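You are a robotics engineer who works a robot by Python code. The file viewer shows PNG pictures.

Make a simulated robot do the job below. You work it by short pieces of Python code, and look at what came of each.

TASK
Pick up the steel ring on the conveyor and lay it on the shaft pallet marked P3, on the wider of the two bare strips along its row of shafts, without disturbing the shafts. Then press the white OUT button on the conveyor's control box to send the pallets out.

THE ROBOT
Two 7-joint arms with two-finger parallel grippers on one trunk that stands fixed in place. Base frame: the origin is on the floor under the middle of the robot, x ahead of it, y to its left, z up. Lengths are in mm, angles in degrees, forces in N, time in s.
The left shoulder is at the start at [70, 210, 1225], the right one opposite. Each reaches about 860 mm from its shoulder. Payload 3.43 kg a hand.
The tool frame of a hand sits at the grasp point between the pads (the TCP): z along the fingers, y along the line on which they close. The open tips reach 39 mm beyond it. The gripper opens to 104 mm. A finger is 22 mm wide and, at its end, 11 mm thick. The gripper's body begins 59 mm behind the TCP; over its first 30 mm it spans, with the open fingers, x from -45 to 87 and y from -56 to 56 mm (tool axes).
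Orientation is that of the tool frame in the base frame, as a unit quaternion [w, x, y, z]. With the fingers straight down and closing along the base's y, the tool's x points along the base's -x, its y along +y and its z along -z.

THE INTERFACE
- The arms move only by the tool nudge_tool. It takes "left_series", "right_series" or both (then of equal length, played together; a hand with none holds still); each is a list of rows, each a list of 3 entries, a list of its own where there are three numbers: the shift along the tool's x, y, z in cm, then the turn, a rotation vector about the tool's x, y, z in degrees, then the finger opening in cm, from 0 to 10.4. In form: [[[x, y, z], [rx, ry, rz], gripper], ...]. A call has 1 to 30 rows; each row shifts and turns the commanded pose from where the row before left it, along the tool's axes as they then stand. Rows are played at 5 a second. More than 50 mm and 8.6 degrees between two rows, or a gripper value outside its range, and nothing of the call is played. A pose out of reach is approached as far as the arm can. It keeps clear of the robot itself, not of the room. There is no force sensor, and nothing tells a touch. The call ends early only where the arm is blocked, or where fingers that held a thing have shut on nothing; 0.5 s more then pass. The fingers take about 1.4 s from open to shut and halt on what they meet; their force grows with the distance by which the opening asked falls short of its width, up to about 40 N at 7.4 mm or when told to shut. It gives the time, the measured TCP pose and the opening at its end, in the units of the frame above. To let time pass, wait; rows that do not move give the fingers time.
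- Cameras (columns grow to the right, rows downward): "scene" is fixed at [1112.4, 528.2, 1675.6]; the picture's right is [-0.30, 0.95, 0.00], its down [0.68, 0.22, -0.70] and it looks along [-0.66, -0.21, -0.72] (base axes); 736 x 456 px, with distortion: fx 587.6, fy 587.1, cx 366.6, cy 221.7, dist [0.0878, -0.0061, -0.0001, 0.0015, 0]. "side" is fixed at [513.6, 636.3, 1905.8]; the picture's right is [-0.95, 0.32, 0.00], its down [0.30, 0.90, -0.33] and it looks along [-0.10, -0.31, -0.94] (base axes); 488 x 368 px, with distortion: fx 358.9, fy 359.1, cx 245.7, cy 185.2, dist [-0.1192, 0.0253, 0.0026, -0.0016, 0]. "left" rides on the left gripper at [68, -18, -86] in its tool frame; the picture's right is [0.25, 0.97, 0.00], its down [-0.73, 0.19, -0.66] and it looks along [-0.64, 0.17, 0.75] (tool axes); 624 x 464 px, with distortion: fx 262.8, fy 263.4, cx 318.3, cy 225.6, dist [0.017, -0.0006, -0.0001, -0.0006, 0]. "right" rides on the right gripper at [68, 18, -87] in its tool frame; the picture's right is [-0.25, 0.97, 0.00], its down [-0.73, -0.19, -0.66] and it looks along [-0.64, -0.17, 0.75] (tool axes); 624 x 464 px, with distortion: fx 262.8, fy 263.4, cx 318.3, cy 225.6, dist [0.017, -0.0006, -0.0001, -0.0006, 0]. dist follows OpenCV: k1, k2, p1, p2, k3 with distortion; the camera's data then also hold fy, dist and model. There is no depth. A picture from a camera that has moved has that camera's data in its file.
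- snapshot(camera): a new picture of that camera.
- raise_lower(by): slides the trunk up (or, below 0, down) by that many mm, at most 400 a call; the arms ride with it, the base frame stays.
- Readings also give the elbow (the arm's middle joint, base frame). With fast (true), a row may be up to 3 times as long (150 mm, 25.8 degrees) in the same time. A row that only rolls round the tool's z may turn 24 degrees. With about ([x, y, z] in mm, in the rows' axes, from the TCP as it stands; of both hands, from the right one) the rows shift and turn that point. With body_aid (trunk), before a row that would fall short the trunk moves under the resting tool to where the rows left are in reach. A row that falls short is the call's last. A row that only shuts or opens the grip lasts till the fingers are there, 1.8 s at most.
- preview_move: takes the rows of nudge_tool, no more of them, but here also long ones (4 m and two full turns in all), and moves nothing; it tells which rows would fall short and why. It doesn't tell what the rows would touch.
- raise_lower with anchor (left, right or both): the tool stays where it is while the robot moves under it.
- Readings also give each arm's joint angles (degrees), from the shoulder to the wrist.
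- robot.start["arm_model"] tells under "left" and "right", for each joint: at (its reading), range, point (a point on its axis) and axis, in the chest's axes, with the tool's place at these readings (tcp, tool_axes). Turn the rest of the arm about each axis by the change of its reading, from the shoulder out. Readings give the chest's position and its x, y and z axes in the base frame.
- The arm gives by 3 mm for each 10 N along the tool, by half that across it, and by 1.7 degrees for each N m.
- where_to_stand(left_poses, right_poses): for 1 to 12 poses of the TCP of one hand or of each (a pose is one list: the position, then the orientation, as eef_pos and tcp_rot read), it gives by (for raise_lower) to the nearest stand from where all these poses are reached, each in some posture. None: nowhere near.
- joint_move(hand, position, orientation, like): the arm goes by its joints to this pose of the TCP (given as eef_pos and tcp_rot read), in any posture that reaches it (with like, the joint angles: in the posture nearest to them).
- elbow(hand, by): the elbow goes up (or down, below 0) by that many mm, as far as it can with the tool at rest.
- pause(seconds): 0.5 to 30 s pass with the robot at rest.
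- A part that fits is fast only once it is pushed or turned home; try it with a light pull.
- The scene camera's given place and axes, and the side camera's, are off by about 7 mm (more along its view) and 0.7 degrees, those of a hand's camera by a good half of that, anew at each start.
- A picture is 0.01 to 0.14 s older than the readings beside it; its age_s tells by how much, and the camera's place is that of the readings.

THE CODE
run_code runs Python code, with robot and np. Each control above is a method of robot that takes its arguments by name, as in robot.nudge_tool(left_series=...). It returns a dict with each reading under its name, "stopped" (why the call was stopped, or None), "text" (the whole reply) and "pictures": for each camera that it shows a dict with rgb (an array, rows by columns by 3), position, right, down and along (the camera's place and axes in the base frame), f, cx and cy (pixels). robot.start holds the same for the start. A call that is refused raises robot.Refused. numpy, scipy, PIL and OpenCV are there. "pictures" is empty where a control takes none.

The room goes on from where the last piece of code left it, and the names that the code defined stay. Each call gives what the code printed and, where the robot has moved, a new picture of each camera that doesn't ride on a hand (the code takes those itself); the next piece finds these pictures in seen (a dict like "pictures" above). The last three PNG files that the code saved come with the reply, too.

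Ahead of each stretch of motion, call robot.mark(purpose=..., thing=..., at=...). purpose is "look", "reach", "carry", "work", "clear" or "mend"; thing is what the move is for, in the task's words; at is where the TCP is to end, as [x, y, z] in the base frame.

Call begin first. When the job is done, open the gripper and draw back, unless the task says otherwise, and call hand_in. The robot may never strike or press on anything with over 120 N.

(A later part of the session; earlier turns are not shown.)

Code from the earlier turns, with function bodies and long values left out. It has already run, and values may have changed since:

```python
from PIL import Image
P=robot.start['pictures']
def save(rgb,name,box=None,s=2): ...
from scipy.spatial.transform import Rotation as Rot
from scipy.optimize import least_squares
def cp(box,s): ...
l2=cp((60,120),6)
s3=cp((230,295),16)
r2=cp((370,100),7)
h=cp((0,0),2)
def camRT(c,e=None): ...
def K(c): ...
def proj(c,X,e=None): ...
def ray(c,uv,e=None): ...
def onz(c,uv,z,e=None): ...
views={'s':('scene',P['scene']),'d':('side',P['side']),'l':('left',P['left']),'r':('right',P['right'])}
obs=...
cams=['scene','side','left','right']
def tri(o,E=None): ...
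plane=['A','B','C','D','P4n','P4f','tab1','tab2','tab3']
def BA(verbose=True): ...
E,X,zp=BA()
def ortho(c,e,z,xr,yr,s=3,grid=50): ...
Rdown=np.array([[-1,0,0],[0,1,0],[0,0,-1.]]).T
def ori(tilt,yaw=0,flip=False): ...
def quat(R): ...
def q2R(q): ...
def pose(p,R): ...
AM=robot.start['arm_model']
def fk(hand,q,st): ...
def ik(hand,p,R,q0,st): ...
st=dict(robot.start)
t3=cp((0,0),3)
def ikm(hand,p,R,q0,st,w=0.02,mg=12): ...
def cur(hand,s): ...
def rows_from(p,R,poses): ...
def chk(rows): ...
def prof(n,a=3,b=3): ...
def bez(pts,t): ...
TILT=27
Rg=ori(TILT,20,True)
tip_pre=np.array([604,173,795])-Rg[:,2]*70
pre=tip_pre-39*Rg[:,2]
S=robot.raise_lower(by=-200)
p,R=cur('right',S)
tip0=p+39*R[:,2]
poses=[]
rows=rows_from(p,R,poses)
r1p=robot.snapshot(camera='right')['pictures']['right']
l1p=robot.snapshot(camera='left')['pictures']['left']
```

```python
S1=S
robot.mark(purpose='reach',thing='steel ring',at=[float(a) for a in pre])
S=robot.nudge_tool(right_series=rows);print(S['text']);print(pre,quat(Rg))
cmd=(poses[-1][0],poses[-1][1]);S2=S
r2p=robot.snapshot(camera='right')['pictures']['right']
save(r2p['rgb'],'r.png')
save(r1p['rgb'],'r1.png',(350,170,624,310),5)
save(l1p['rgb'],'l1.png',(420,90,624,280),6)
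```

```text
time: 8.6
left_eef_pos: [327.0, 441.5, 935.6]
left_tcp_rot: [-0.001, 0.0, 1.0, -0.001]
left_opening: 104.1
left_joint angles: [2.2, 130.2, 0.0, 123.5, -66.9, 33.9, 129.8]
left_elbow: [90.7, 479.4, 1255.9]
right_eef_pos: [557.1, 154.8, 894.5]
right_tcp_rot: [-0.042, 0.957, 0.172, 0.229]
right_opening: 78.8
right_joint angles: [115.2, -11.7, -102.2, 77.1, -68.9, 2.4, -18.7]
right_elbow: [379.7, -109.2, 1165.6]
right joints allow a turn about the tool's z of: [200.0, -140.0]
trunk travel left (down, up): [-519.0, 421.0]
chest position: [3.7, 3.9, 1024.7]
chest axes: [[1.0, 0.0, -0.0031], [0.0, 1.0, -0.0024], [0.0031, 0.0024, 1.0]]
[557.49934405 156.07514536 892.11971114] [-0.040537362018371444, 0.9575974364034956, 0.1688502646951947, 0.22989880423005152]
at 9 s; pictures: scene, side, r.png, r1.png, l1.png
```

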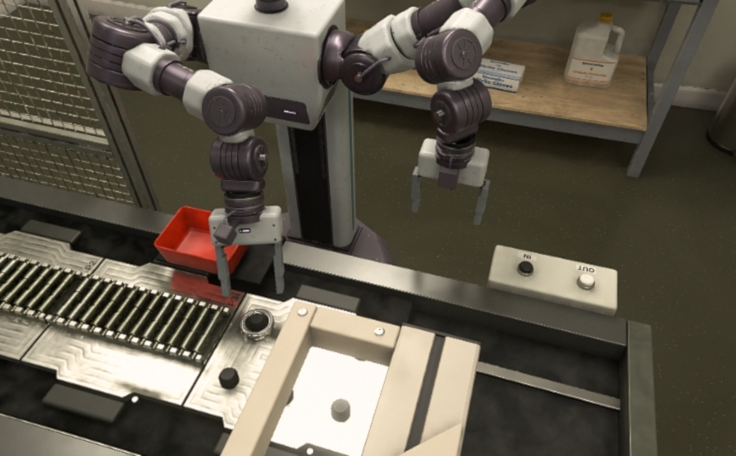

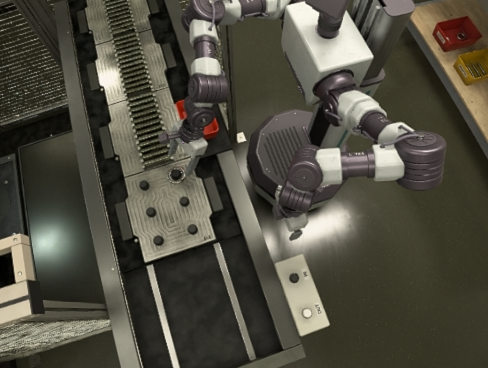

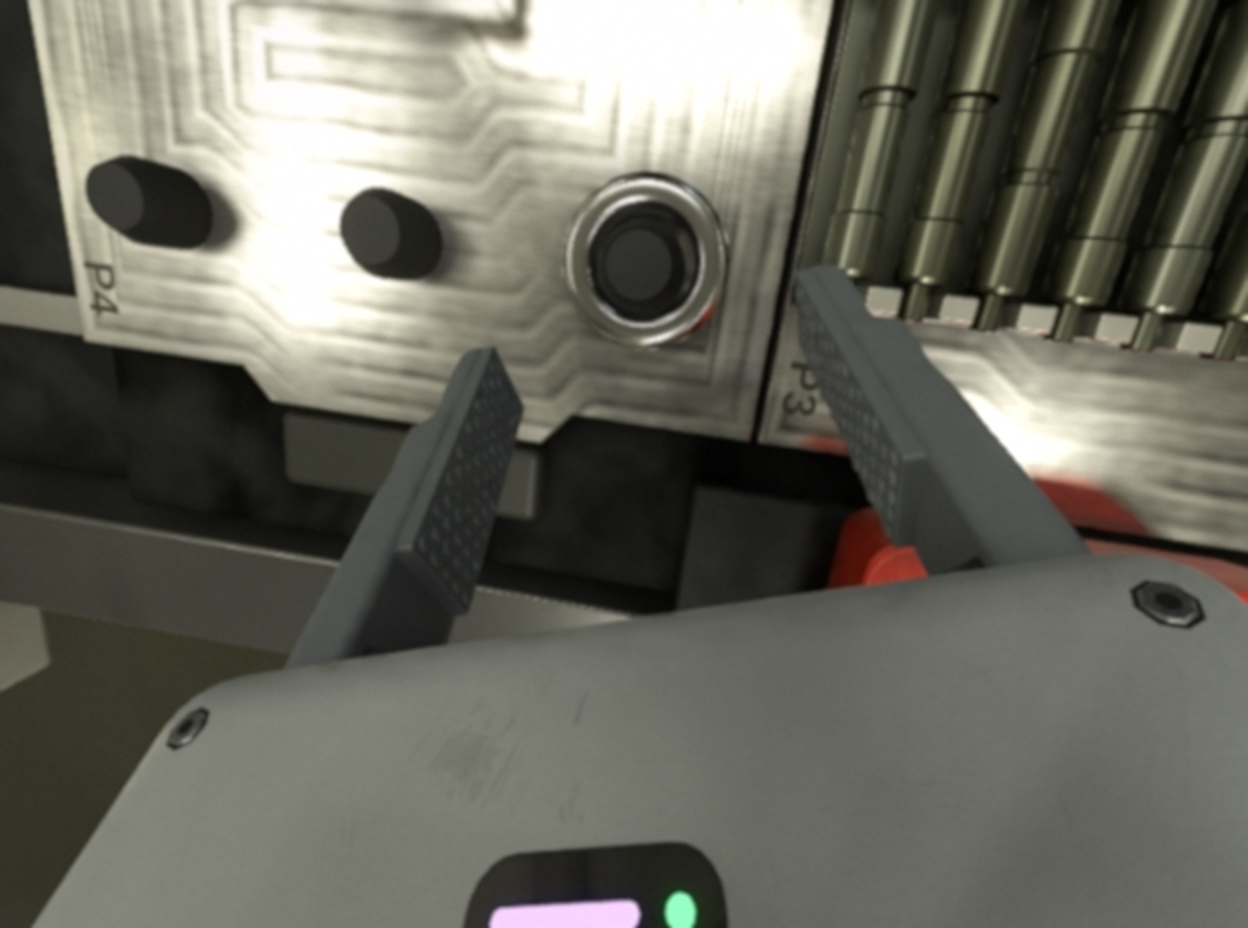

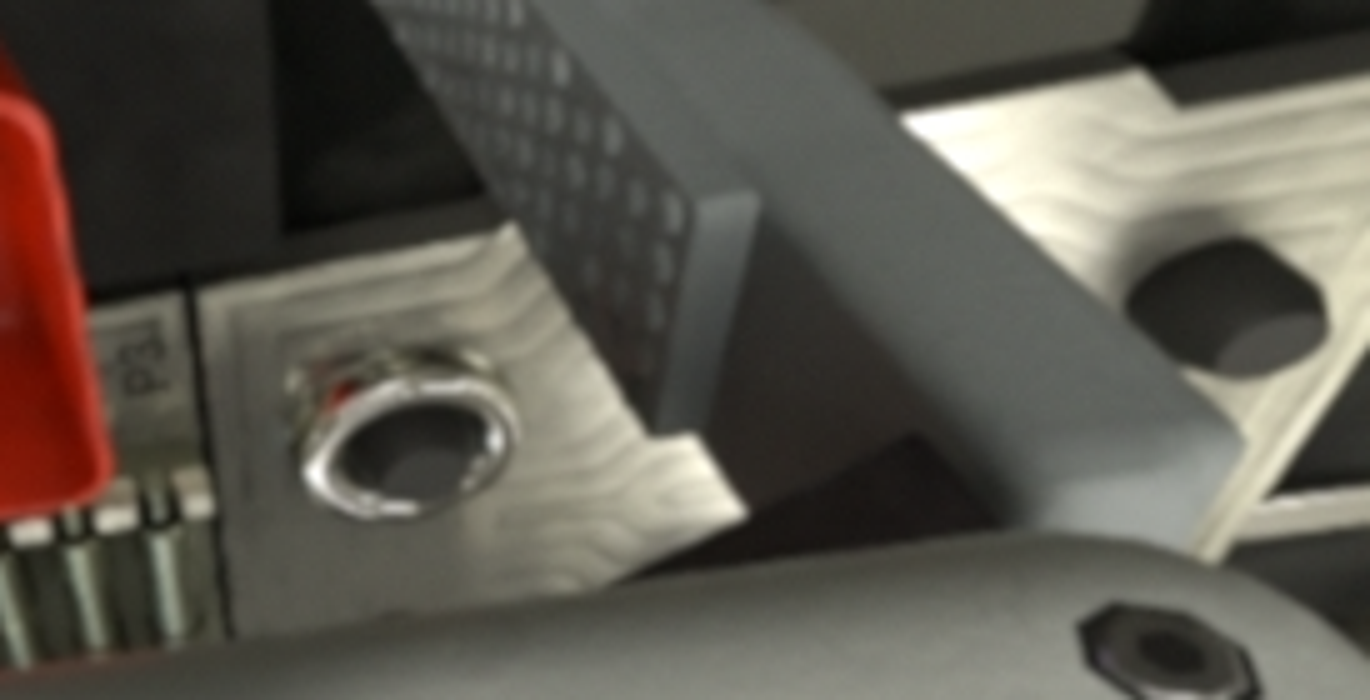

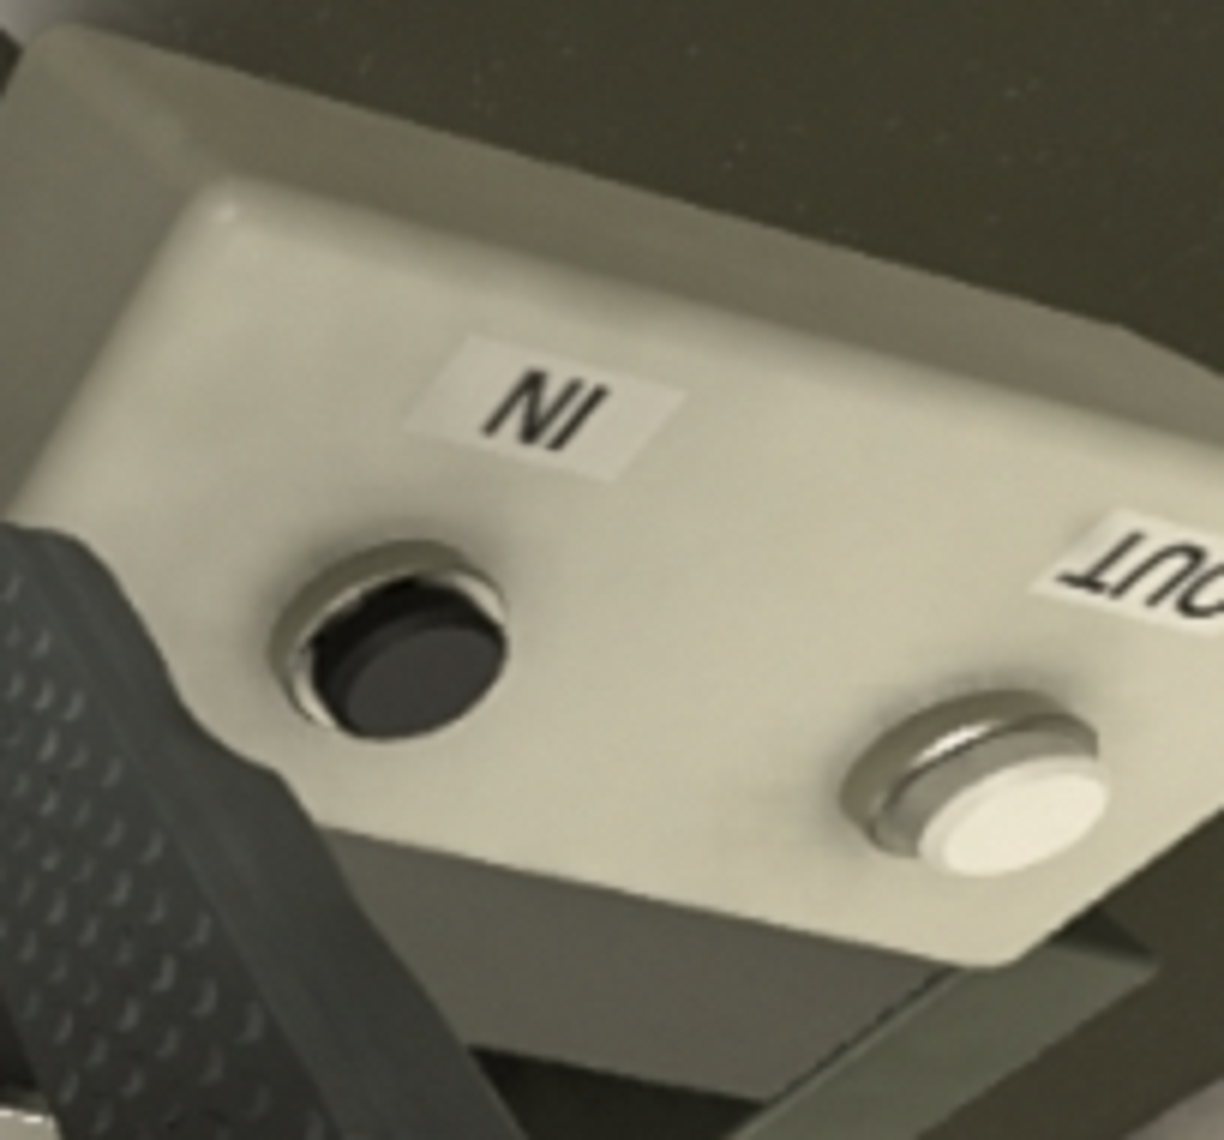

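```python
views['r1']=('right',r1p);views['r2']=('right',r2p);views['l1']=('left',l1p)
a=cp((350,170),5);b=cp((420,90),6)
for n,uv in dict(A=a(191,289),tab1=a(495,238),tab2=a(1180,108),tab3=a(1141,68),peg3=a(1270,346),rpeg=a(425,477),rackN=a(197,508),shelf=h(798,231)).items(): obs[n]['r1']=uv
for n,uv in dict(A=h(755,441),tab1=h(574,415),tab2=h(244,365),tab3=h(274,402),P4n=h(84,340),peg3=h(114,197),rpeg=h(638,264)).items(): obs[n]['r2']=uv
for n,uv in dict(OUT=b(1018,820),IN=b(422,681),bx3=b(1000,975),end=b(1162,968),P4n=h(515,535),tab2=h(396,516),tab3=h(377,499),peg3=h(425,604)).items(): obs[n]['l1']=uv
E,X,zp=BA()
save(r2p['rgb'],'r.png',(210,70,470,230),5.5)
sc2=seen['scene'];save(sc2['rgb'],'s.png',(195,230,305,350),9)
p,R=cur('right',S)
for sx in(-11,11):
  for sy in(-39.4,39.4):
    w=p+R@[sx,sy,39];print(sx,sy,((proj(r2p,w,E['right'])[0]+.5-[210,70])*5.5).round(0),((proj(sc2,w,E['scene'])[0]+.5-[195,230])*9).round(0))
```

```text
scene [ 2.33 -5.17 14.53 -0.32  0.28  0.58]
side [-2.13 -0.91  8.08 -0.29  0.15  0.22]
left [-0.64 -1.36  2.34  0.06 -0.25  0.08]
right [-3.09  1.03 -1.89  0.2   0.14  0.01]
z 795.1870337128811 2.244465800680546
A [539. 116. 794.] [535.8 118.  795.1] [0.7 0.4 2.3] {'s': (1.1, -0.2), 'd': (0.6, -0.5), 'r': (0.4, 0.2), 'l': (-0.4, -0.6), 'r1': (-0.4, 0.9), 'r2': (-0.2, -0.3)}
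B [770. 114. 793.] [764.6 117.4 795.2] [1.1 1.  2.3] {'s': (-0.2, -0.0), 'd': (-0.1, 0.2), 'r': (0.1, -0.3)}
C [ 774. -183.  792.] [ 764.8 -174.8  795.2] [1.4 1.3 2.3] {'s': (-0.5, -0.2), 'd': (-0.0, 0.4), 'r': (0.4, -0.8)}
D [ 542. -194.  786.] [ 537.9 -176.   795.2] [1.5 1.4 2.3] {'s': (-0.1, 0.1), 'd': (0.3, 0.0)}
P4n [537. 409. 795.] [536.6 409.5 795.1] [1.  0.8 2.3] {'d': (0.1, 0.1), 'l': (-0.1, 0.2), 'r': (-0.2, -0.1), 'r2': (0.0, 0.2), 'l1': (0.1, 0.4)}
P4f [763. 411. 801.] [764.5 409.9 795.2] [1.7 1.4 2.3] {'d': (-0.2, 0.1), 'l': (-0.0, -0.3)}
tab1 [537. 189. 797.] [535.5 191.9 795.3] [0.7 0.5 2.3] {'d': (0.1, 0.0), 'r': (-0.6, 0.1), 's': (0.2, 0.3), 'r1': (0.1, -0.3), 'r2': (0.0, -0.0)}
tab2 [537. 336. 795.] [535.8 336.1 795.2] [0.9 0.7 2.2] {'d': (-0.4, -0.2), 'r': (-0.1, -0.4), 'l': (0.2, -0.1), 'r1': (-0.2, 0.6), 'r2': (0.1, 0.3), 'l1': (0.7, 0.1)}
tab3 [523. 324. 795.] [521.9 324.4 795.1] [0.9 0.7 2.2] {'d': (0.3, -0.8), 'r': (-0.2, -0.0), 'l': (0.4, -0.2), 'r1': (-0.0, 0.4), 'r2': (-0.7, -0.2), 'l1': (-0.4, -0.7)}
pin [781.  35. 790.] [773.7  39.1 793.6] [1.2 1.1 2.6] {'s': (-0.1, 0.1), 'd': (0.5, -0.1), 'r': (0.2, 0.1)}
pin4 [779. 333. 792.] [774.3 334.  794.4] [1.2 1.1 2.6] {'s': (-0.1, 0.0), 'd': (0.2, 0.0), 'l': (0.0, 0.1)}
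peg [709. 165. 812.] [705.2 168.6 813.8] [1.1 0.9 2.6] {'s': (-0.3, -0.1), 'd': (-0.4, -0.1), 'r': (0.5, -0.6)}
rpeg [597. 167. 818.] [594.8 169.8 817.8] [0.7 0.5 2.3] {'s': (0.4, -0.1), 'd': (0.2, 0.4), 'r': (0.1, 0.1), 'r1': (0.0, 0.1), 'r2': (0.2, -0.0)}
peg3 [596. 360. 817.] [594.7 359.7 817.7] [1.  0.8 2.2] {'d': (-0.3, -0.1), 'r': (0.2, -0.0), 'l': (-0.5, -0.3), 'r1': (0.2, 0.1), 'r2': (0.2, 0.0), 'l1': (0.4, 0.3)}
peg5 [704. 267. 823.] [702.6 266.3 820.6] [2.1 1.4 3.3] {'d': (-0.1, -0.3), 'l': (0.2, 0.0)}
peg6 [709. 359. 815.] [706.1 360.1 816.7] [1.2 1.  2.5] {'d': (-0.6, 0.1), 'l': (0.3, -0.2), 's': (-0.1, -0.2)}
OUT [352. 702. 836.] [353.6 704.1 831.8] [1.6 1.4 2.3] {'s': (-0.0, -0.3), 'd': (0.3, 0.1), 'l': (0.1, 0.5), 'l1': (-0.2, -0.2)}
IN [352. 597. 835.] [353.6 599.1 831.4] [1.4 1.3 2.4] {'s': (0.1, -0.5), 'd': (0.2, 0.1), 'l': (0.7, 0.5), 'l1': (-0.5, -0.2)}
bx1 [300. 538. 819.] [300.9 540.3 814.2] [1.4 1.2 2.7] {'s': (-0.2, -0.1), 'd': (0.2, 0.3), 'l': (-0.0, 0.0)}
bx2 [298. 757. 819.] [300.4 758.8 813.3] [1.8 1.6 2.7] {'s': (-0.6, 0.3), 'd': (-0.3, 0.0), 'l': (0.5, 0.1)}
bx3 [390. 758. 820.] [392.5 759.  815.4] [1.8 1.5 2.3] {'s': (0.2, -0.0), 'd': (-0.2, -0.4), 'l': (-0.2, 0.5), 'l1': (0.2, -0.3)}
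bx4 [391. 538. 817.] [392.2 539.7 814.1] [1.4 1.2 2.6] {'s': (0.4, -0.1), 'd': (0.0, 0.2), 'l': (-0.5, -0.1)}
end [393. 818. 801.] [395.3 818.4 796.6] [1.9 1.6 2.4] {'s': (-0.2, 0.2), 'd': (0.1, -0.2), 'l': (-0.1, 0.8), 'l1': (0.2, -0.4)}
shelf [396. 136. 804.] [394.9 138.5 801.2] [0.7 0.5 2.5] {'s': (0.2, 0.7), 'd': (-0.1, 0.2), 'r': (-0.2, -0.1), 'l': (-0.9, 0.9), 'r1': (0.2, -0.6)}
rackN [598. 109. 815.] [594.6 110.8 816.2] [0.9 0.5 2.3] {'s': (-0.2, -0.2), 'd': (-0.1, 0.4), 'r': (0.5, 0.2), 'l': (0.0, -0.3), 'r1': (-0.2, -0.0)}
rackF [696. 107. 816.] [690.7 110.3 817.6] [1.1 0.9 2.5] {'s': (0.0, 0.1), 'd': (0.2, -0.1), 'r': (-0.0, 0.1)}
rackF2 [696.  84. 815.] [691.   88.4 817.2] [1.1 0.9 2.5] {'s': (-0.1, -0.1), 'd': (0.1, 0.3), 'r': (0.0, 0.0)}
bin1 [531. -61. 863.] [526.3 -54.6 865.1] [1.1 1.  2.7] {'s': (0.6, 0.2), 'd': (0.3, 0.3), 'r': (-0.6, 0.6)}
bin2 [527.  83. 858.] [525.3  86.5 859.5] [1.  0.7 2.5] {'s': (-0.1, 0.0), 'd': (-1.8, -1.1), 'r': (0.4, -0.6)}
-11 -39.4 [284. 716.] [746. 528.]
-11 39.4 [1032.  546.] [330. 550.]
11 -39.4 [194. 537.] [735. 579.]
11 39.4 [1016.  328.] [310. 602.]
at 9 s; pictures: r.png, s.png
```

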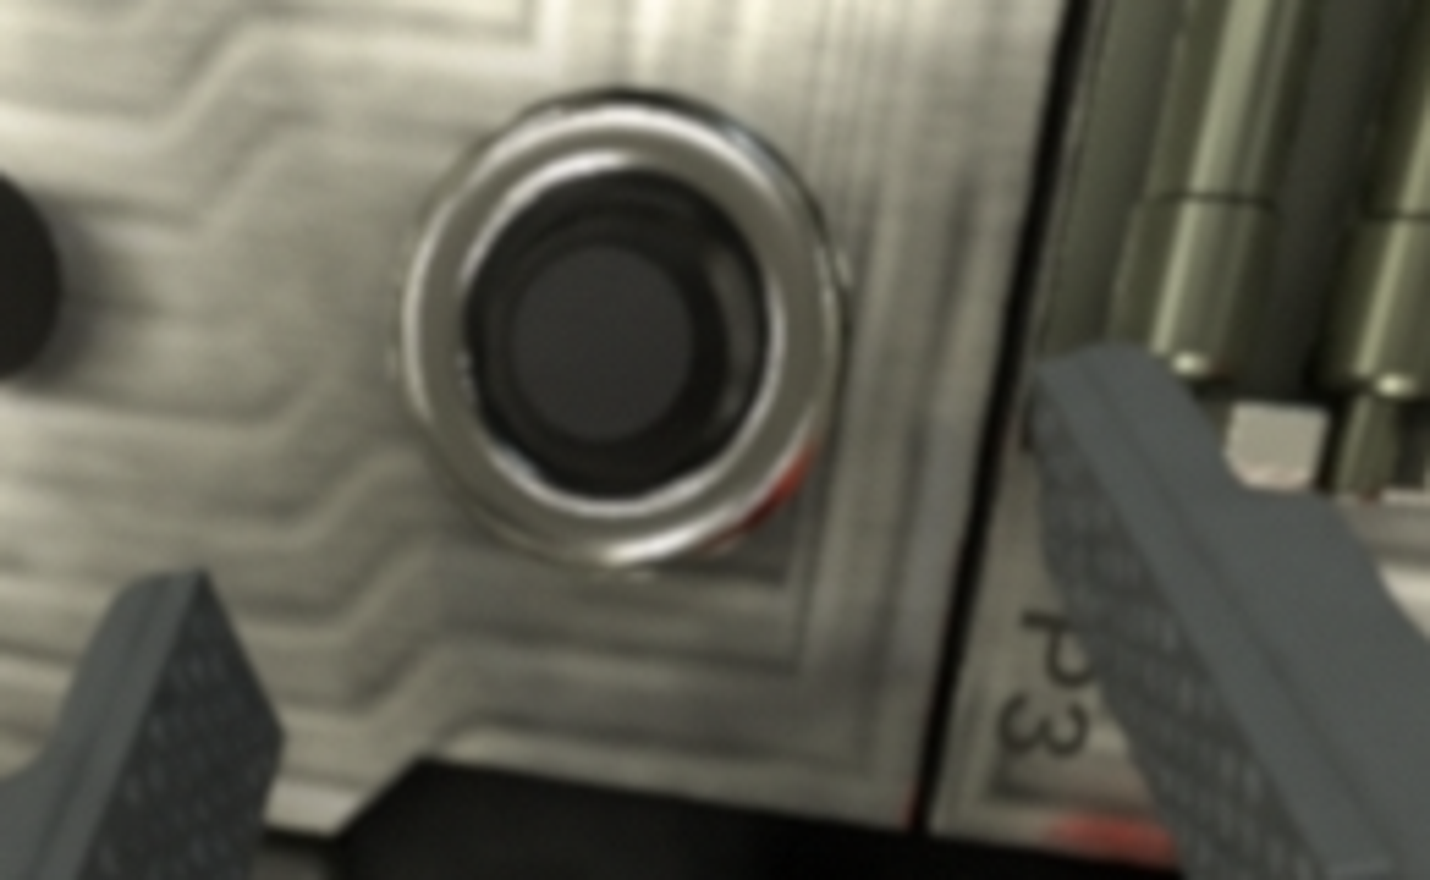

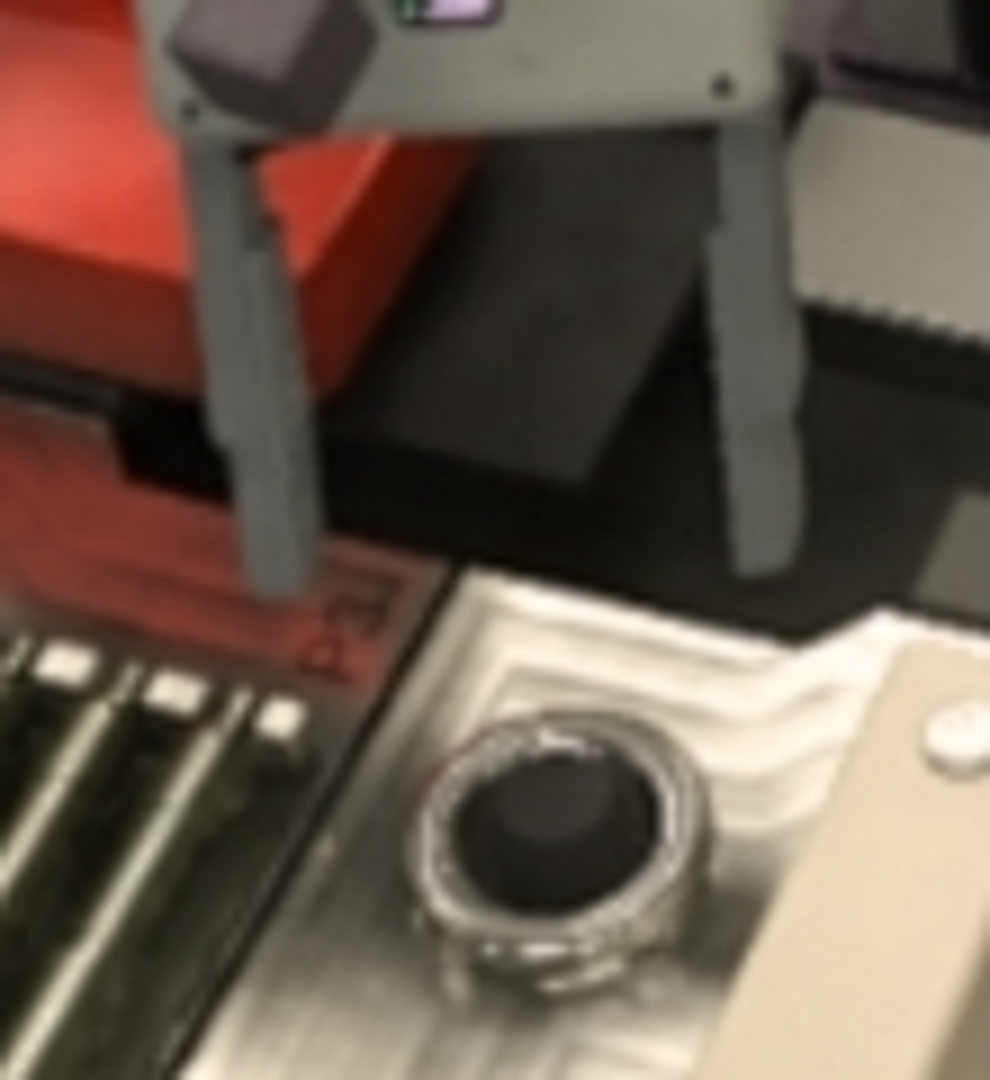

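```python
c=cp((210,70),5.5);d=cp((195,230),9)
obs['A']['r2']=c(920,832);obs['tab1']['r2']=c(420,757);obs['rpeg']['r2']=c(602,343)
obs['ring']=dict(r2=c(617,336),s=s3(430,428),r1=a(413,446),r=r2(198,570))
# fingertip corners: view, state, hand, sign x, sign y, uv
fing=[('r2',S2,'right',1,-1,c(205,567)),('r2',S2,'right',-1,-1,c(286,738)),('r2',S2,'right',1,1,c(1033,370)),('r2',S2,'right',-1,1,c(1043,555)),
('r',robot.start,'right',1,1,r2(362,185)),('r',robot.start,'right',-1,1,r2(363,450)),('r',robot.start,'right',1,-1,h(457,349)),('r',robot.start,'right',-1,-1,h(490,406)),
('s',S2,'right',1,-1,d(735,577)),('s',S2,'right',1,1,d(304,599)),
('l',robot.start,'left',1,-1,l2(951,42)),('l',robot.start,'left',1,1,b(0,520))]
def BA(verbose=True):
    names=list(obs); X0=np.array([tri(obs[n]) for n in names])
    def res(v):
        E={n:v[6*i:6*i+6] for i,n in enumerate(cams)};X=v[27:].reshape(-1,3);r=[(v[25]-10.5)/1,(v[26]-38.7)/0.6]
        for n in cams:
            sg=np.array([4,4,8,.45,.45,.45])*(1 if n in('scene','side') else .55)
            r+=list(E[n]/sg)
        for n,x in zip(names,X):
            for k,uv in obs[n].items():
                cn,cc=views[k]; r+=list((proj(cc,x,E[cn])[0]-uv)/0.6)
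            if n in plane: r.append((x[2]-v[24])/0.3)
        for k,s,hd,sx,sy,uv in fing:
            p,R=cur(hd,s);cn,cc=views[k];r+=list((proj(cc,p+R@[sx*v[25],sy*s[hd+'_opening']/2,v[26]],E[cn])[0]-uv)/0.8)
        return np.array(r)
    s=least_squares(res,np.r_[np.zeros(24),X0[0,2],10.5,39,X0.ravel()],loss='soft_l1',f_scale=2)
    v=s.x;E={n:v[6*i:6*i+6] for i,n in enumerate(cams)};X=dict(zip(names,v[27:].reshape(-1,3)))
    sd=np.sqrt(np.diag(np.linalg.inv(s.jac.T@s.jac)))
    for n in cams: print(n,E[n].round(2))
    print('z',v[24:27],sd[24],s.fun[-2*len(fing):].round(1))
    for n in names: print(n,X[n].round(1))
    return E,X,v[24]
E,X,zp=BA()
for uv in (c(392,340),c(848,325),c(620,88),c(620,577),c(465,340),c(768,330)): print(onz(r2p,uv,X['ring'][2]-2,E['right']).round(1))
```

```text
scene [ 1.88 -3.43 13.65 -0.28  0.35  0.73]
side [-2.01  0.54  8.21 -0.28  0.12  0.42]
left [ 1.07  0.8   3.88  0.21 -0.45  0.22]
right [-3.49  0.53 -2.33  0.16  0.15  0.16]
z [795.01798749  10.56855419  38.94241925] 0.8537900400696908 [-1.2 -4.6 -0.1 -4.4 -3.4 -7.1 -2.2 -2.   1.2  4.1  1.1  4.1  1.   4.
  1.   5.5 -0.1 -0.4  0.8 -0.1  0.2  1.   0.2 -0.1]
A [535.6 118.3 794.9]
B [765.  117.2 795. ]
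C [ 764.3 -175.3  795. ]
D [ 537.2 -175.9  795. ]
P4n [537.5 410.2 795. ]
P4f [765.4 409.6 795. ]
tab1 [535.8 192.5 795.1]
tab2 [536.6 336.8 795.1]
tab3 [522.7 325.1 794.9]
pin [773.9  38.8 793.6]
pin4 [775.2 333.7 793.7]
peg [705.7 168.6 813.6]
rpeg [595.1 169.8 817.6]
peg3 [595.6 360.3 817.6]
peg5 [703.4 266.1 820. ]
peg6 [707.  360.1 816.1]
OUT [356.2 705.  831.8]
IN [355.7 600.2 831.6]
bx1 [302.7 541.7 814.1]
bx2 [303.  759.9 813.3]
bx3 [395.2 759.8 815.3]
bx4 [393.9 540.8 813.9]
end [398.1 819.1 796.3]
shelf [395.  138.9 800.3]
rackN [594.9 110.8 815.8]
rackF [691.  110.3 817.4]
rackF2 [691.2  88.3 817. ]
bin1 [525.8 -54.5 864.8]
bin2 [525.3  86.7 859. ]
ring [596.7 169.5 806.5]
[593.2 199.4 804.5]
[601.6 140.2 804.5]
[625.9 172.8 804.5]
[566.5 165.4 804.5]
[594.3 189.6 804.5]
[599.9 150.2 804.5]
at 9 s; pictures: none, as the robot has not moved
```

```python
def save2(ims,name,box,s,g=1):
    o=[]
    for rgb in ims:
        im=Image.fromarray((255*(np.asarray(rgb)/255.)**g).astype(np.uint8)).crop(box);o.append(np.asarray(im.resize((int(im.width*s),int(im.height*s)),Image.BICUBIC)))
    Image.fromarray(np.hstack(o)).save(name)
save2([r1p['rgb'],r2p['rgb']],'a.png',(160,160,280,320),6,.7)
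save2([r1p['rgb'],r2p['rgb']],'b.png',(390,115,510,285),6,.7)
save2([P['scene']['rgb'][0:150,400:520],sc2['rgb'][100:250,390:510],P['scene']['rgb'][0:150,170:290]],'c.png',(0,0,120,150),4.5,.7)
```

```text
at 9 s; pictures: a.png, b.png, c.png
```

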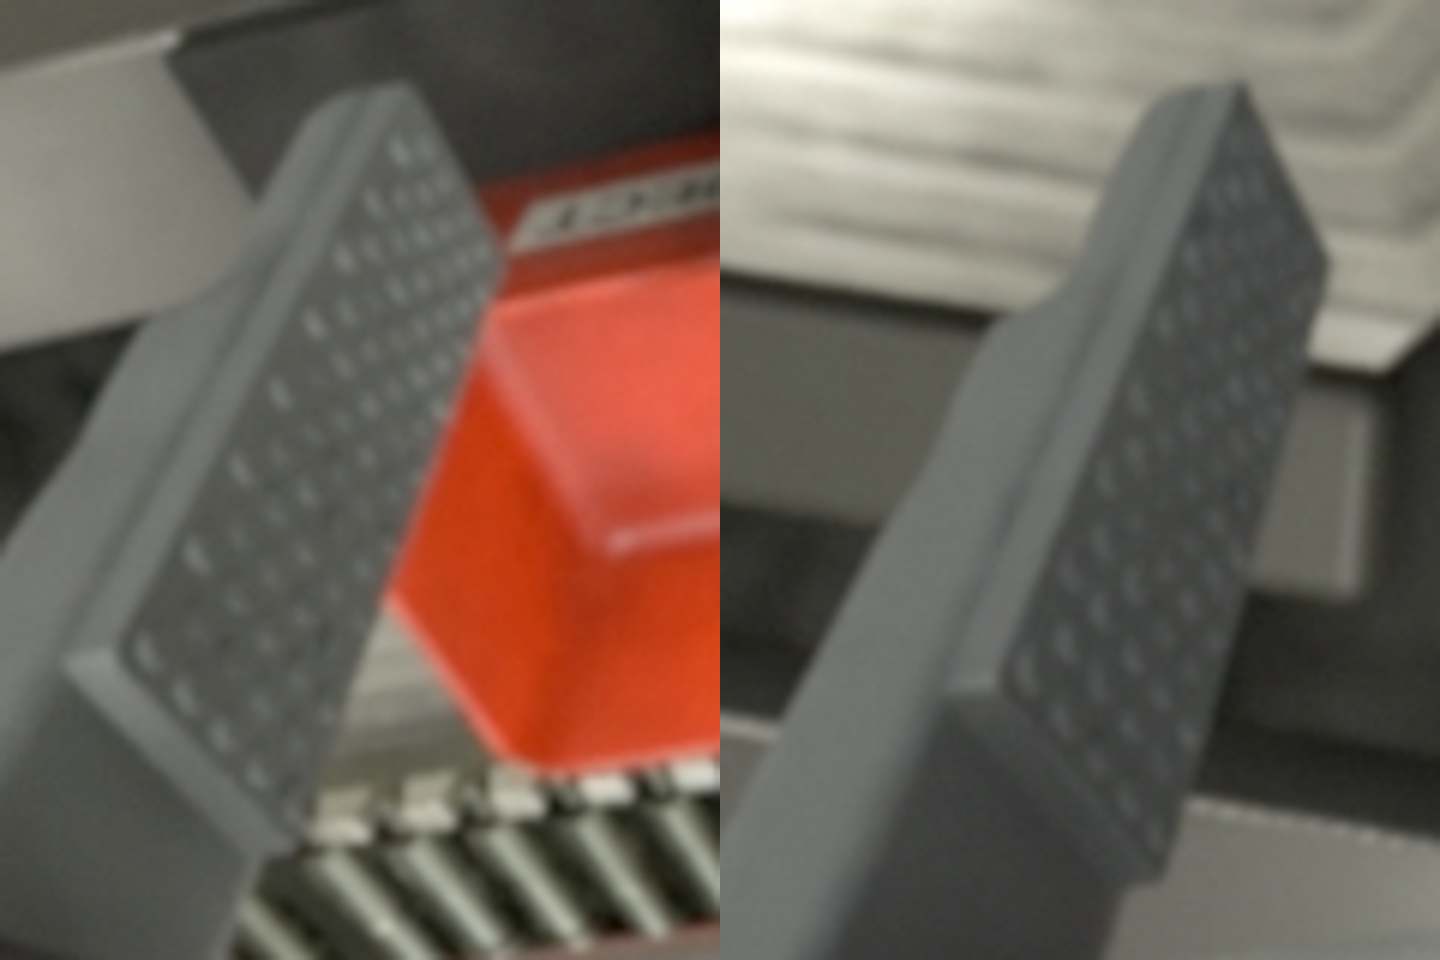

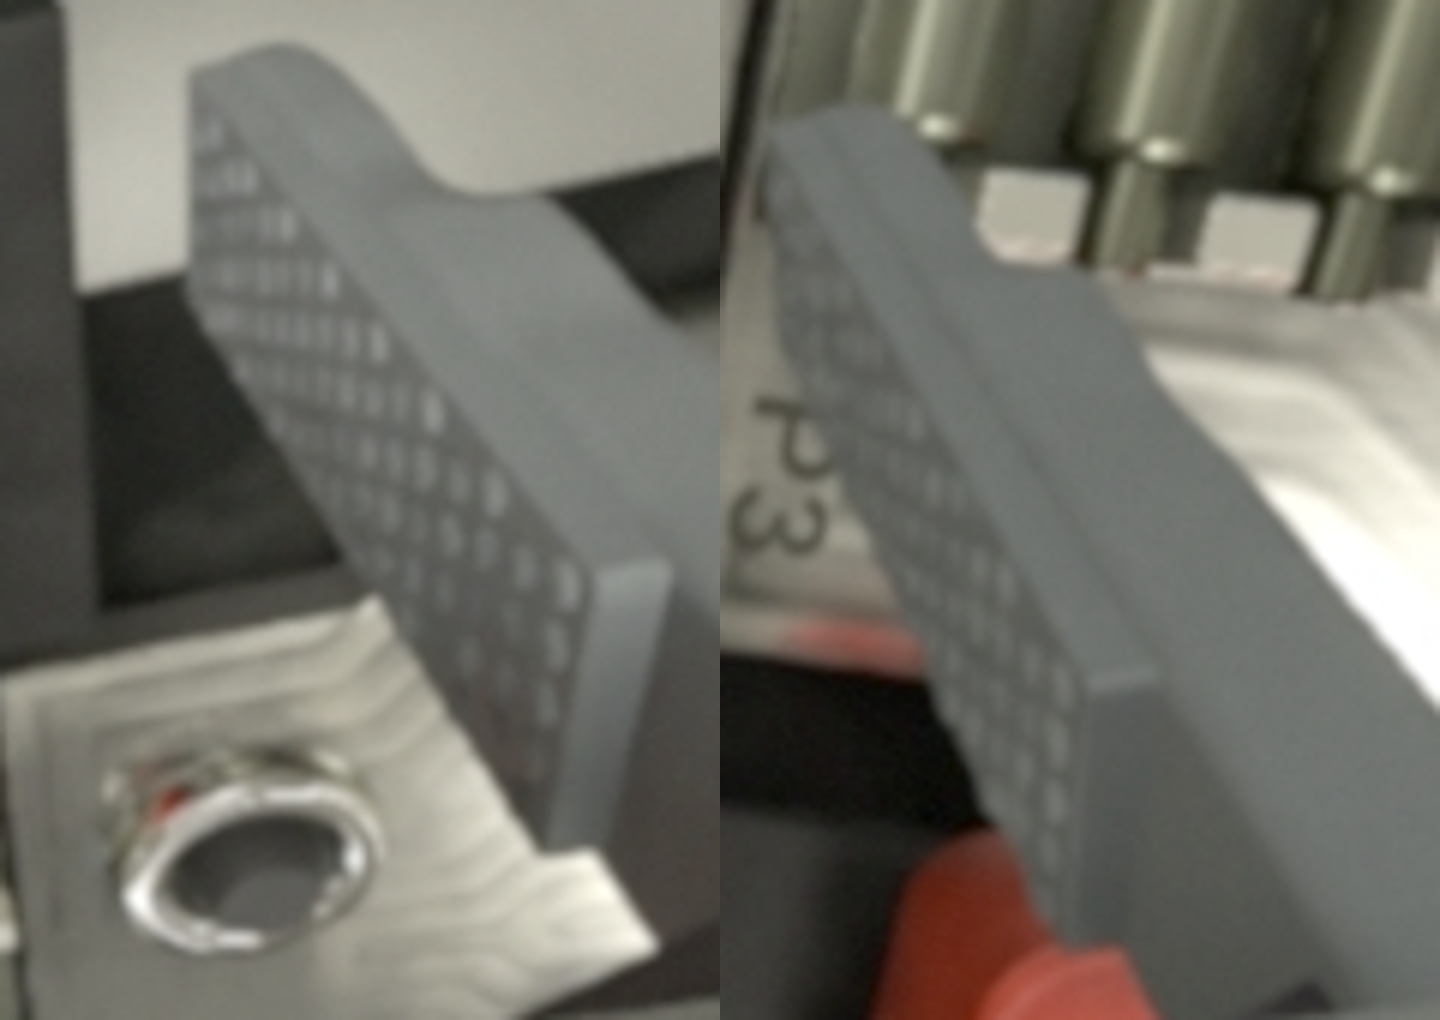

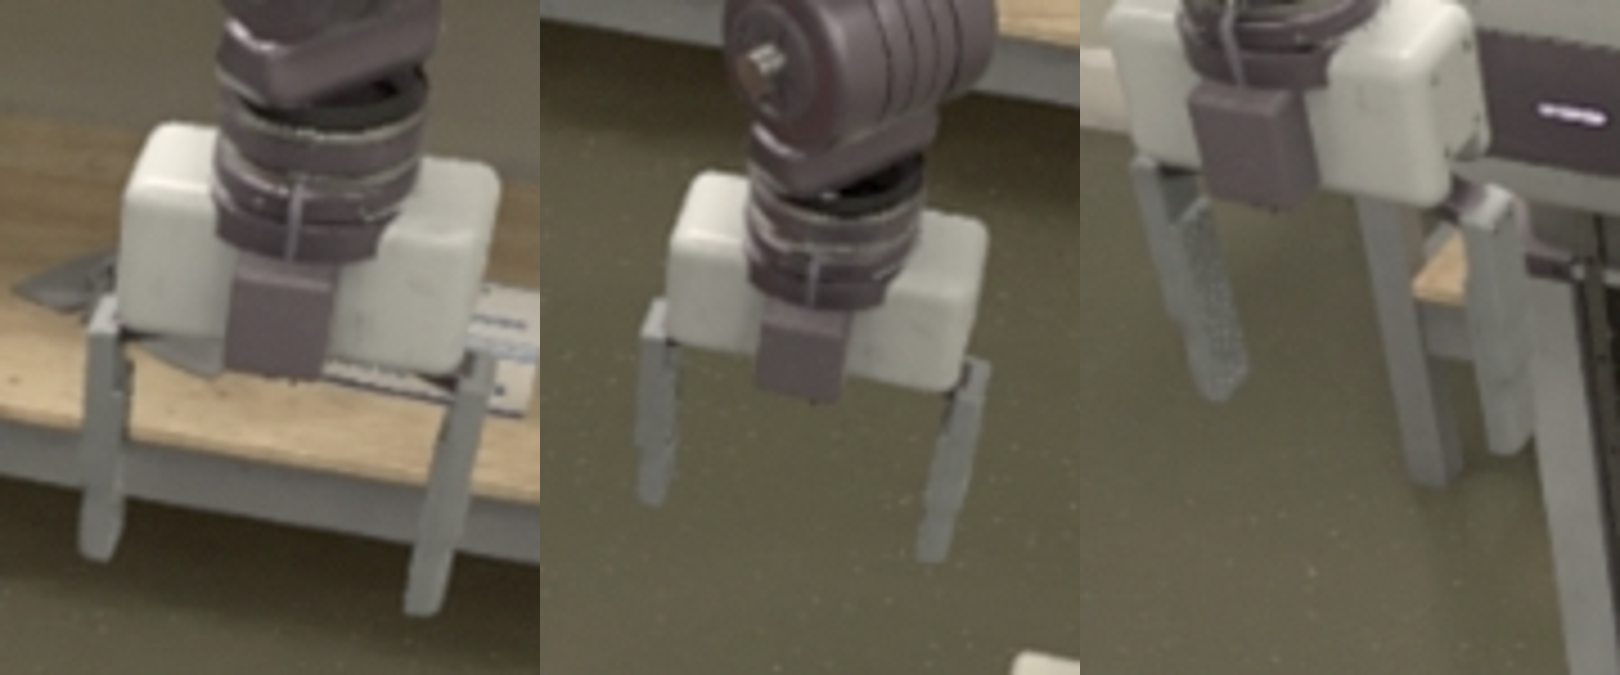

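```python
A_=cp((160,160),6);B_=cp((390,115),6)
# (view,state,hand,sx,sy,base?,uv)
fing=[('r1',S1,'right',1,-1,0,A_(410,80)),('r1',S1,'right',-1,-1,0,A_(510,260)),('r1',S1,'right',1,-1,1,A_(115,652)),('r1',S1,'right',-1,-1,1,A_(300,848)),
('r2',S2,'right',1,-1,0,A_(520,78)),('r2',S2,'right',-1,-1,0,A_(612,262)),('r2',S2,'right',1,-1,1,A_(278,688)),('r2',S2,'right',-1,-1,1,A_(442,880)),
('r1',S1,'right',1,1,0,B_(190,68)),('r1',S1,'right',-1,1,0,B_(189,295)),('r1',S1,'right',1,1,1,B_(595,572)),('r1',S1,'right',-1,1,1,B_(542,858)),
('r2',S2,'right',1,1,0,B_(46,128)),('r2',S2,'right',-1,1,0,B_(60,345)),('r2',S2,'right',1,1,1,B_(366,690)),('r2',S2,'right',-1,1,1,B_(338,955)),
('s',S2,'right',1,-1,0,d(735,577)),('s',S2,'right',1,1,0,d(304,599)),
('l',robot.start,'left',1,-1,0,l2(951,42)),('l',robot.start,'left',1,1,0,b(0,520)),('l',robot.start,'left',1,-1,1,l2(515,590)),('l',robot.start,'left',1,1,1,h(954,561))]
C1=cp((400,0),4.5);C2=cp((390,100),4.5);C3=cp((170,0),4.5)
fing+=[('s',robot.start,'left',-1,-1,0,C1(112,563)),('s',robot.start,'left',-1,1,0,C1(403,612)),('s',S2,'left',-1,-1,0,C2(124,507)),('s',S2,'left',-1,1,0,C2(377,560)),('s',robot.start,'right',-1,-1,0,C3(152,401)),('s',robot.start,'right',-1,1,0,C3(409,452))]
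def BA(show=None):
    names=list(obs); X0=np.array([tri(obs[n]) for n in names])
    ops=sorted({round(f[1][f[2]+'_opening']) for f in fing if f[1][f[2]+'_opening']<102});no=len(ops)
    def res(v):
        E={n:v[6*i:6*i+6] for i,n in enumerate(cams)};X=v[28+no:].reshape(-1,3);r=[(v[25]-10.8)/.7,(v[26]-38.9)/0.4]
        for n in cams:
            sg=np.array([4,4,8,.45,.45,.45])*(1 if n in('scene','side') else .55)
            r+=list(E[n]/sg)
        for n,x in zip(names,X):
            for k,uv in obs[n].items():
                cn,cc=views[k]; r+=list((proj(cc,x,E[cn])[0]-uv)/0.6)
            if n in plane: r.append((x[2]-v[24])/0.3)
        for k,s,hd,sx,sy,bs,uv in fing:
            o=s[hd+'_opening'];z=(v[26] if o>=102 else v[28+ops.index(round(o))])-bs*v[27]
            p,R=cur(hd,s);cn,cc=views[k];r+=list((proj(cc,p+R@[sx*v[25],sy*o/2,z],E[cn])[0]-uv)/0.8)
        return np.array(r)
    s=least_squares(res,np.r_[np.zeros(24),X0[0,2],10.5,39,55,[35]*no,X0.ravel()],loss='soft_l1',f_scale=2)
    v=s.x;E={n:v[6*i:6*i+6] for i,n in enumerate(cams)};X=dict(zip(names,v[28+no:].reshape(-1,3)))
    sd=np.sqrt(np.diag(np.linalg.inv(s.jac.T@s.jac)))
    for n in cams: print(n,E[n].round(2))
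    print('z,w,tip,L,tips',ops,v[24:28+no].round(1),sd[24:28+no].round(1),s.fun[-2*len(fing):].round(1))
    for n in (show or names): print(n,X[n].round(1))
    return E,X,v[24]
E,X,zp=BA(['A','B','C','ring','rpeg','OUT','rackN','rackF','bin2'])
for uv in (c(392,340),c(848,325),c(620,88),c(620,577),c(465,340),c(768,330)): print(onz(r2p,uv,X['ring'][2]-2,E['right']).round(1))
```

```text
scene [ 3.34 -2.68 15.75 -0.08  0.23  0.79]
side [-1.34  1.37 10.25 -0.14  0.12  0.39]
left [ 1.77  1.19  3.51  0.26 -0.64  0.05]
right [-3.46  3.3  -4.73  0.32  0.15 -0.01]
z,w,tip,L,tips [79] [798.2  10.5  39.3  68.1  32.5] [0.7 0.1 0.4 0.3 0.5] [ 2.7  1.5  1.9  1.   5.1  0.7  3.1 -0.2 -1.7 -1.4 -1.2 -0.5 -5.  -0.8
 -2.4  1.7 -0.1  2.   0.1  1.4 -0.1  2.6 -1.   0.5 -1.1 -2.9 -0.7 -0.6
  0.6 -2.7  1.6 -0.4 -0.2 -2.4  0.4 -2.1  0.7  0.3 -0.6 -0.5  1.   1.1
 -0.5 -1.3  0.1 -0.7  1.  -0.4  0.8 -0.8  0.8 -1.  -2.9  0.3 -1.1 -0.4]
A [534.4 118.  798.2]
B [762.9 117.  798.2]
C [ 762.3 -174.8  798.2]
ring [595.1 169.2 810.1]
rpeg [593.5 169.4 821.1]
OUT [355.2 702.3 833. ]
rackN [593.5 110.8 819.5]
rackF [689.1 110.2 820.9]
bin2 [524.1  86.6 862.7]
[591.6 199.  808.1]
[600.1 139.9 808.1]
[624.4 172.5 808.1]
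[565.  164.9 808.1]
[592.7 189.2 808.1]
[598.4 149.9 808.1]
at 9 s; pictures: none, as the robot has not moved
```

```python
for e in (np.zeros(6),np.array([-3.09,1.03,-1.89,.2,.14,.01]),E['right']):
  print(e.round(1))
  for k,s,hd,sx,sy,bs,uv in fing[:16]:
    p,R=cur(hd,s);o,dd=ray(views[k][1],uv,e);o=R.T@(o-p);dd=R.T@dd
    print(k,sx,sy,bs,(o+dd*(sx*11-o[0])/dd[0]).round(1),o.round(1))
```

```text
[0. 0. 0. 0. 0. 0.]
r1 1 -1 0 [ 11.  -48.4  41.3] [ 69.1  17.6 -85.8]
r1 -1 -1 0 [-11.  -49.3  43.2] [ 69.1  17.6 -85.8]
r1 1 -1 1 [ 11.  -48.5 -25.2] [ 69.1  17.6 -85.8]
r1 -1 -1 1 [-11.  -49.3 -24.5] [ 69.1  17.6 -85.8]
r2 1 -1 0 [ 11.  -33.2  30.8] [ 66.1  18.7 -86. ]
r2 -1 -1 0 [-11.  -35.   34.6] [ 66.1  18.7 -86. ]
r2 1 -1 1 [ 11.  -32.8 -33.1] [ 66.1  18.7 -86. ]
r2 -1 -1 1 [-11.  -35.1 -30.8] [ 66.1  18.7 -86. ]
r1 1 1 0 [11.  53.4 40.8] [ 69.1  17.6 -85.8]
r1 -1 1 0 [-11.   54.   43.2] [ 69.1  17.6 -85.8]
r1 1 1 1 [ 11.   53.7 -24.8] [ 69.1  17.6 -85.8]
r1 -1 1 1 [-11.   54.4 -24.3] [ 69.1  17.6 -85.8]
r2 1 1 0 [11.  40.8 29.8] [ 66.1  18.7 -86. ]
r2 -1 1 0 [-11.   41.7  34.7] [ 66.1  18.7 -86. ]
r2 1 1 1 [ 11.   41.  -33.1] [ 66.1  18.7 -86. ]
r2 -1 1 1 [-11.   41.5 -31.2] [ 66.1  18.7 -86. ]
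[-3.1  1.  -1.9  0.2  0.1  0. ]
r1 1 -1 0 [ 11.  -52.5  42.9] [ 70.3  14.8 -87.9]
r1 -1 -1 0 [-11. -53.  44.] [ 70.3  14.8 -87.9]
r1 1 -1 1 [ 11.  -52.6 -25.5] [ 70.3  14.8 -87.9]
r1 -1 -1 1 [-11.  -52.9 -25.1] [ 70.3  14.8 -87.9]
r2 1 -1 0 [ 11.  -37.1  32.2] [ 67.4  15.8 -88.1]
r2 -1 -1 0 [-11.  -38.5  35.3] [ 67.4  15.8 -88.1]
r2 1 -1 1 [ 11.  -36.7 -33.6] [ 67.4  15.8 -88.1]
r2 -1 -1 1 [-11.  -38.6 -31.6] [ 67.4  15.8 -88.1]
r1 1 1 0 [11.  52.  42.4] [ 70.3  14.8 -87.9]
r1 -1 1 0 [-11.   52.4  43.9] [ 70.3  14.8 -87.9]
r1 1 1 1 [ 11.   52.  -25.3] [ 70.3  14.8 -87.9]
r1 -1 1 1 [-11.   52.5 -25.1] [ 70.3  14.8 -87.9]
r2 1 1 0 [11.  39.  31.2] [ 67.4  15.8 -88.1]
r2 -1 1 0 [-11.   39.8  35.3] [ 67.4  15.8 -88.1]
r2 1 1 1 [ 11.   38.9 -33.7] [ 67.4  15.8 -88.1]
r2 -1 1 1 [-11.   39.3 -32.1] [ 67.4  15.8 -88.1]
[-3.5  3.3 -4.7  0.3  0.1 -0. ]
r1 1 -1 0 [ 11.  -53.3  40.5] [ 70.5  14.4 -91.5]
r1 -1 -1 0 [-11.  -53.6  41.4] [ 70.5  14.4 -91.5]
r1 1 -1 1 [ 11.  -53.3 -28.7] [ 70.5  14.4 -91.5]
r1 -1 -1 1 [-11.  -53.5 -28.3] [ 70.5  14.4 -91.5]
r2 1 -1 0 [ 11.  -37.8  29.7] [ 67.6  15.5 -91.8]
r2 -1 -1 0 [-11.  -39.   32.6] [ 67.6  15.5 -91.8]
r2 1 -1 1 [ 11.  -37.3 -36.7] [ 67.6  15.5 -91.8]
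r2 -1 -1 1 [-11.  -39.1 -34.8] [ 67.6  15.5 -91.8]
r1 1 1 0 [11.  52.1 40. ] [ 70.5  14.4 -91.5]
r1 -1 1 0 [-11.   52.4  41.3] [ 70.5  14.4 -91.5]
r1 1 1 1 [ 11.   52.  -28.5] [ 70.5  14.4 -91.5]
r1 -1 1 1 [-11.   52.4 -28.3] [ 70.5  14.4 -91.5]
r2 1 1 0 [11.  39.  28.8] [ 67.6  15.5 -91.8]
r2 -1 1 0 [-11.   39.7  32.6] [ 67.6  15.5 -91.8]
r2 1 1 1 [ 11.   38.8 -36.9] [ 67.6  15.5 -91.8]
r2 -1 1 1 [-11.   39.1 -35.3] [ 67.6  15.5 -91.8]
at 9 s; pictures: none, as the robot has not moved
```

```python
sn=robot.snapshot(camera='right');print({k:v for k,v in sn.items() if k!='pictures'})
r2b=sn['pictures']['right']
for nm,cc,s,hd in (('r',P['right'],robot.start,'right'),('r1',r1p,S1,'right'),('r2',r2p,S2,'right'),('r2b',r2b,S2,'right'),('l',P['left'],robot.start,'left'),('l1',l1p,S1,'left')):
    p,R=cur(hd,s);Rc,pc=camRT(cc);print(nm,pc,(R.T@(pc-p)).round(1),(R.T@Rc).T.round(3).tolist(),cc['age_s'])
print(fk('right',S2['right_joint angles'],S2)[:2],cur('right',S2))
save(r2b['rgb'],'r.png')
```

```text
{'stopped': None, 'text': 'taken', 'taken': ''}
r [ 300.9   90.4 1244.3] [ 69.   17.7 -87.1] [[-0.254, 0.967, -0.001], [-0.73, -0.192, -0.656], [-0.635, -0.166, 0.755]] 0.086
r1 [ 300.9   91.4 1044. ] [ 69.1  17.6 -85.8] [[-0.252, 0.968, -0.0], [-0.729, -0.19, -0.657], [-0.636, -0.165, 0.754]] 0.115
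r2 [ 582.4  144.1 1001.1] [ 66.1  18.7 -86. ] [[-0.257, 0.966, -0.001], [-0.728, -0.194, -0.657], [-0.635, -0.168, 0.754]] 0.098
r2b [ 582.4  144.1 1001.1] [ 66.1  18.7 -86. ] [[-0.257, 0.966, -0.001], [-0.728, -0.194, -0.657], [-0.635, -0.168, 0.754]] 0.098
l [ 257.8  421.7 1221.3] [ 70.  -19.7 -86.8] [[0.255, 0.967, -0.001], [-0.728, 0.191, -0.658], [-0.636, 0.168, 0.753]] 0.092
l1 [ 258.3  421.9 1021.8] [ 69.1 -20.3 -86. ] [[0.252, 0.968, -0.001], [-0.73, 0.189, -0.657], [-0.635, 0.166, 0.754]] 0.087
(array([554.14130112, 154.28533977, 895.70950936]), array([[ 0.83549814,  0.34648678,  0.42651105],
       [ 0.30771263, -0.93805995,  0.15933024],
       [ 0.45529648, -0.00188067, -0.89036632]])) (array([557.1, 154.8, 894.5]), array([[ 0.83589059,  0.34857018,  0.42401149],
       [ 0.31008425, -0.9372813 ,  0.15922164],
       [ 0.45291796, -0.00161258, -0.89155074]]))
at 9 s; pictures: r.png
```

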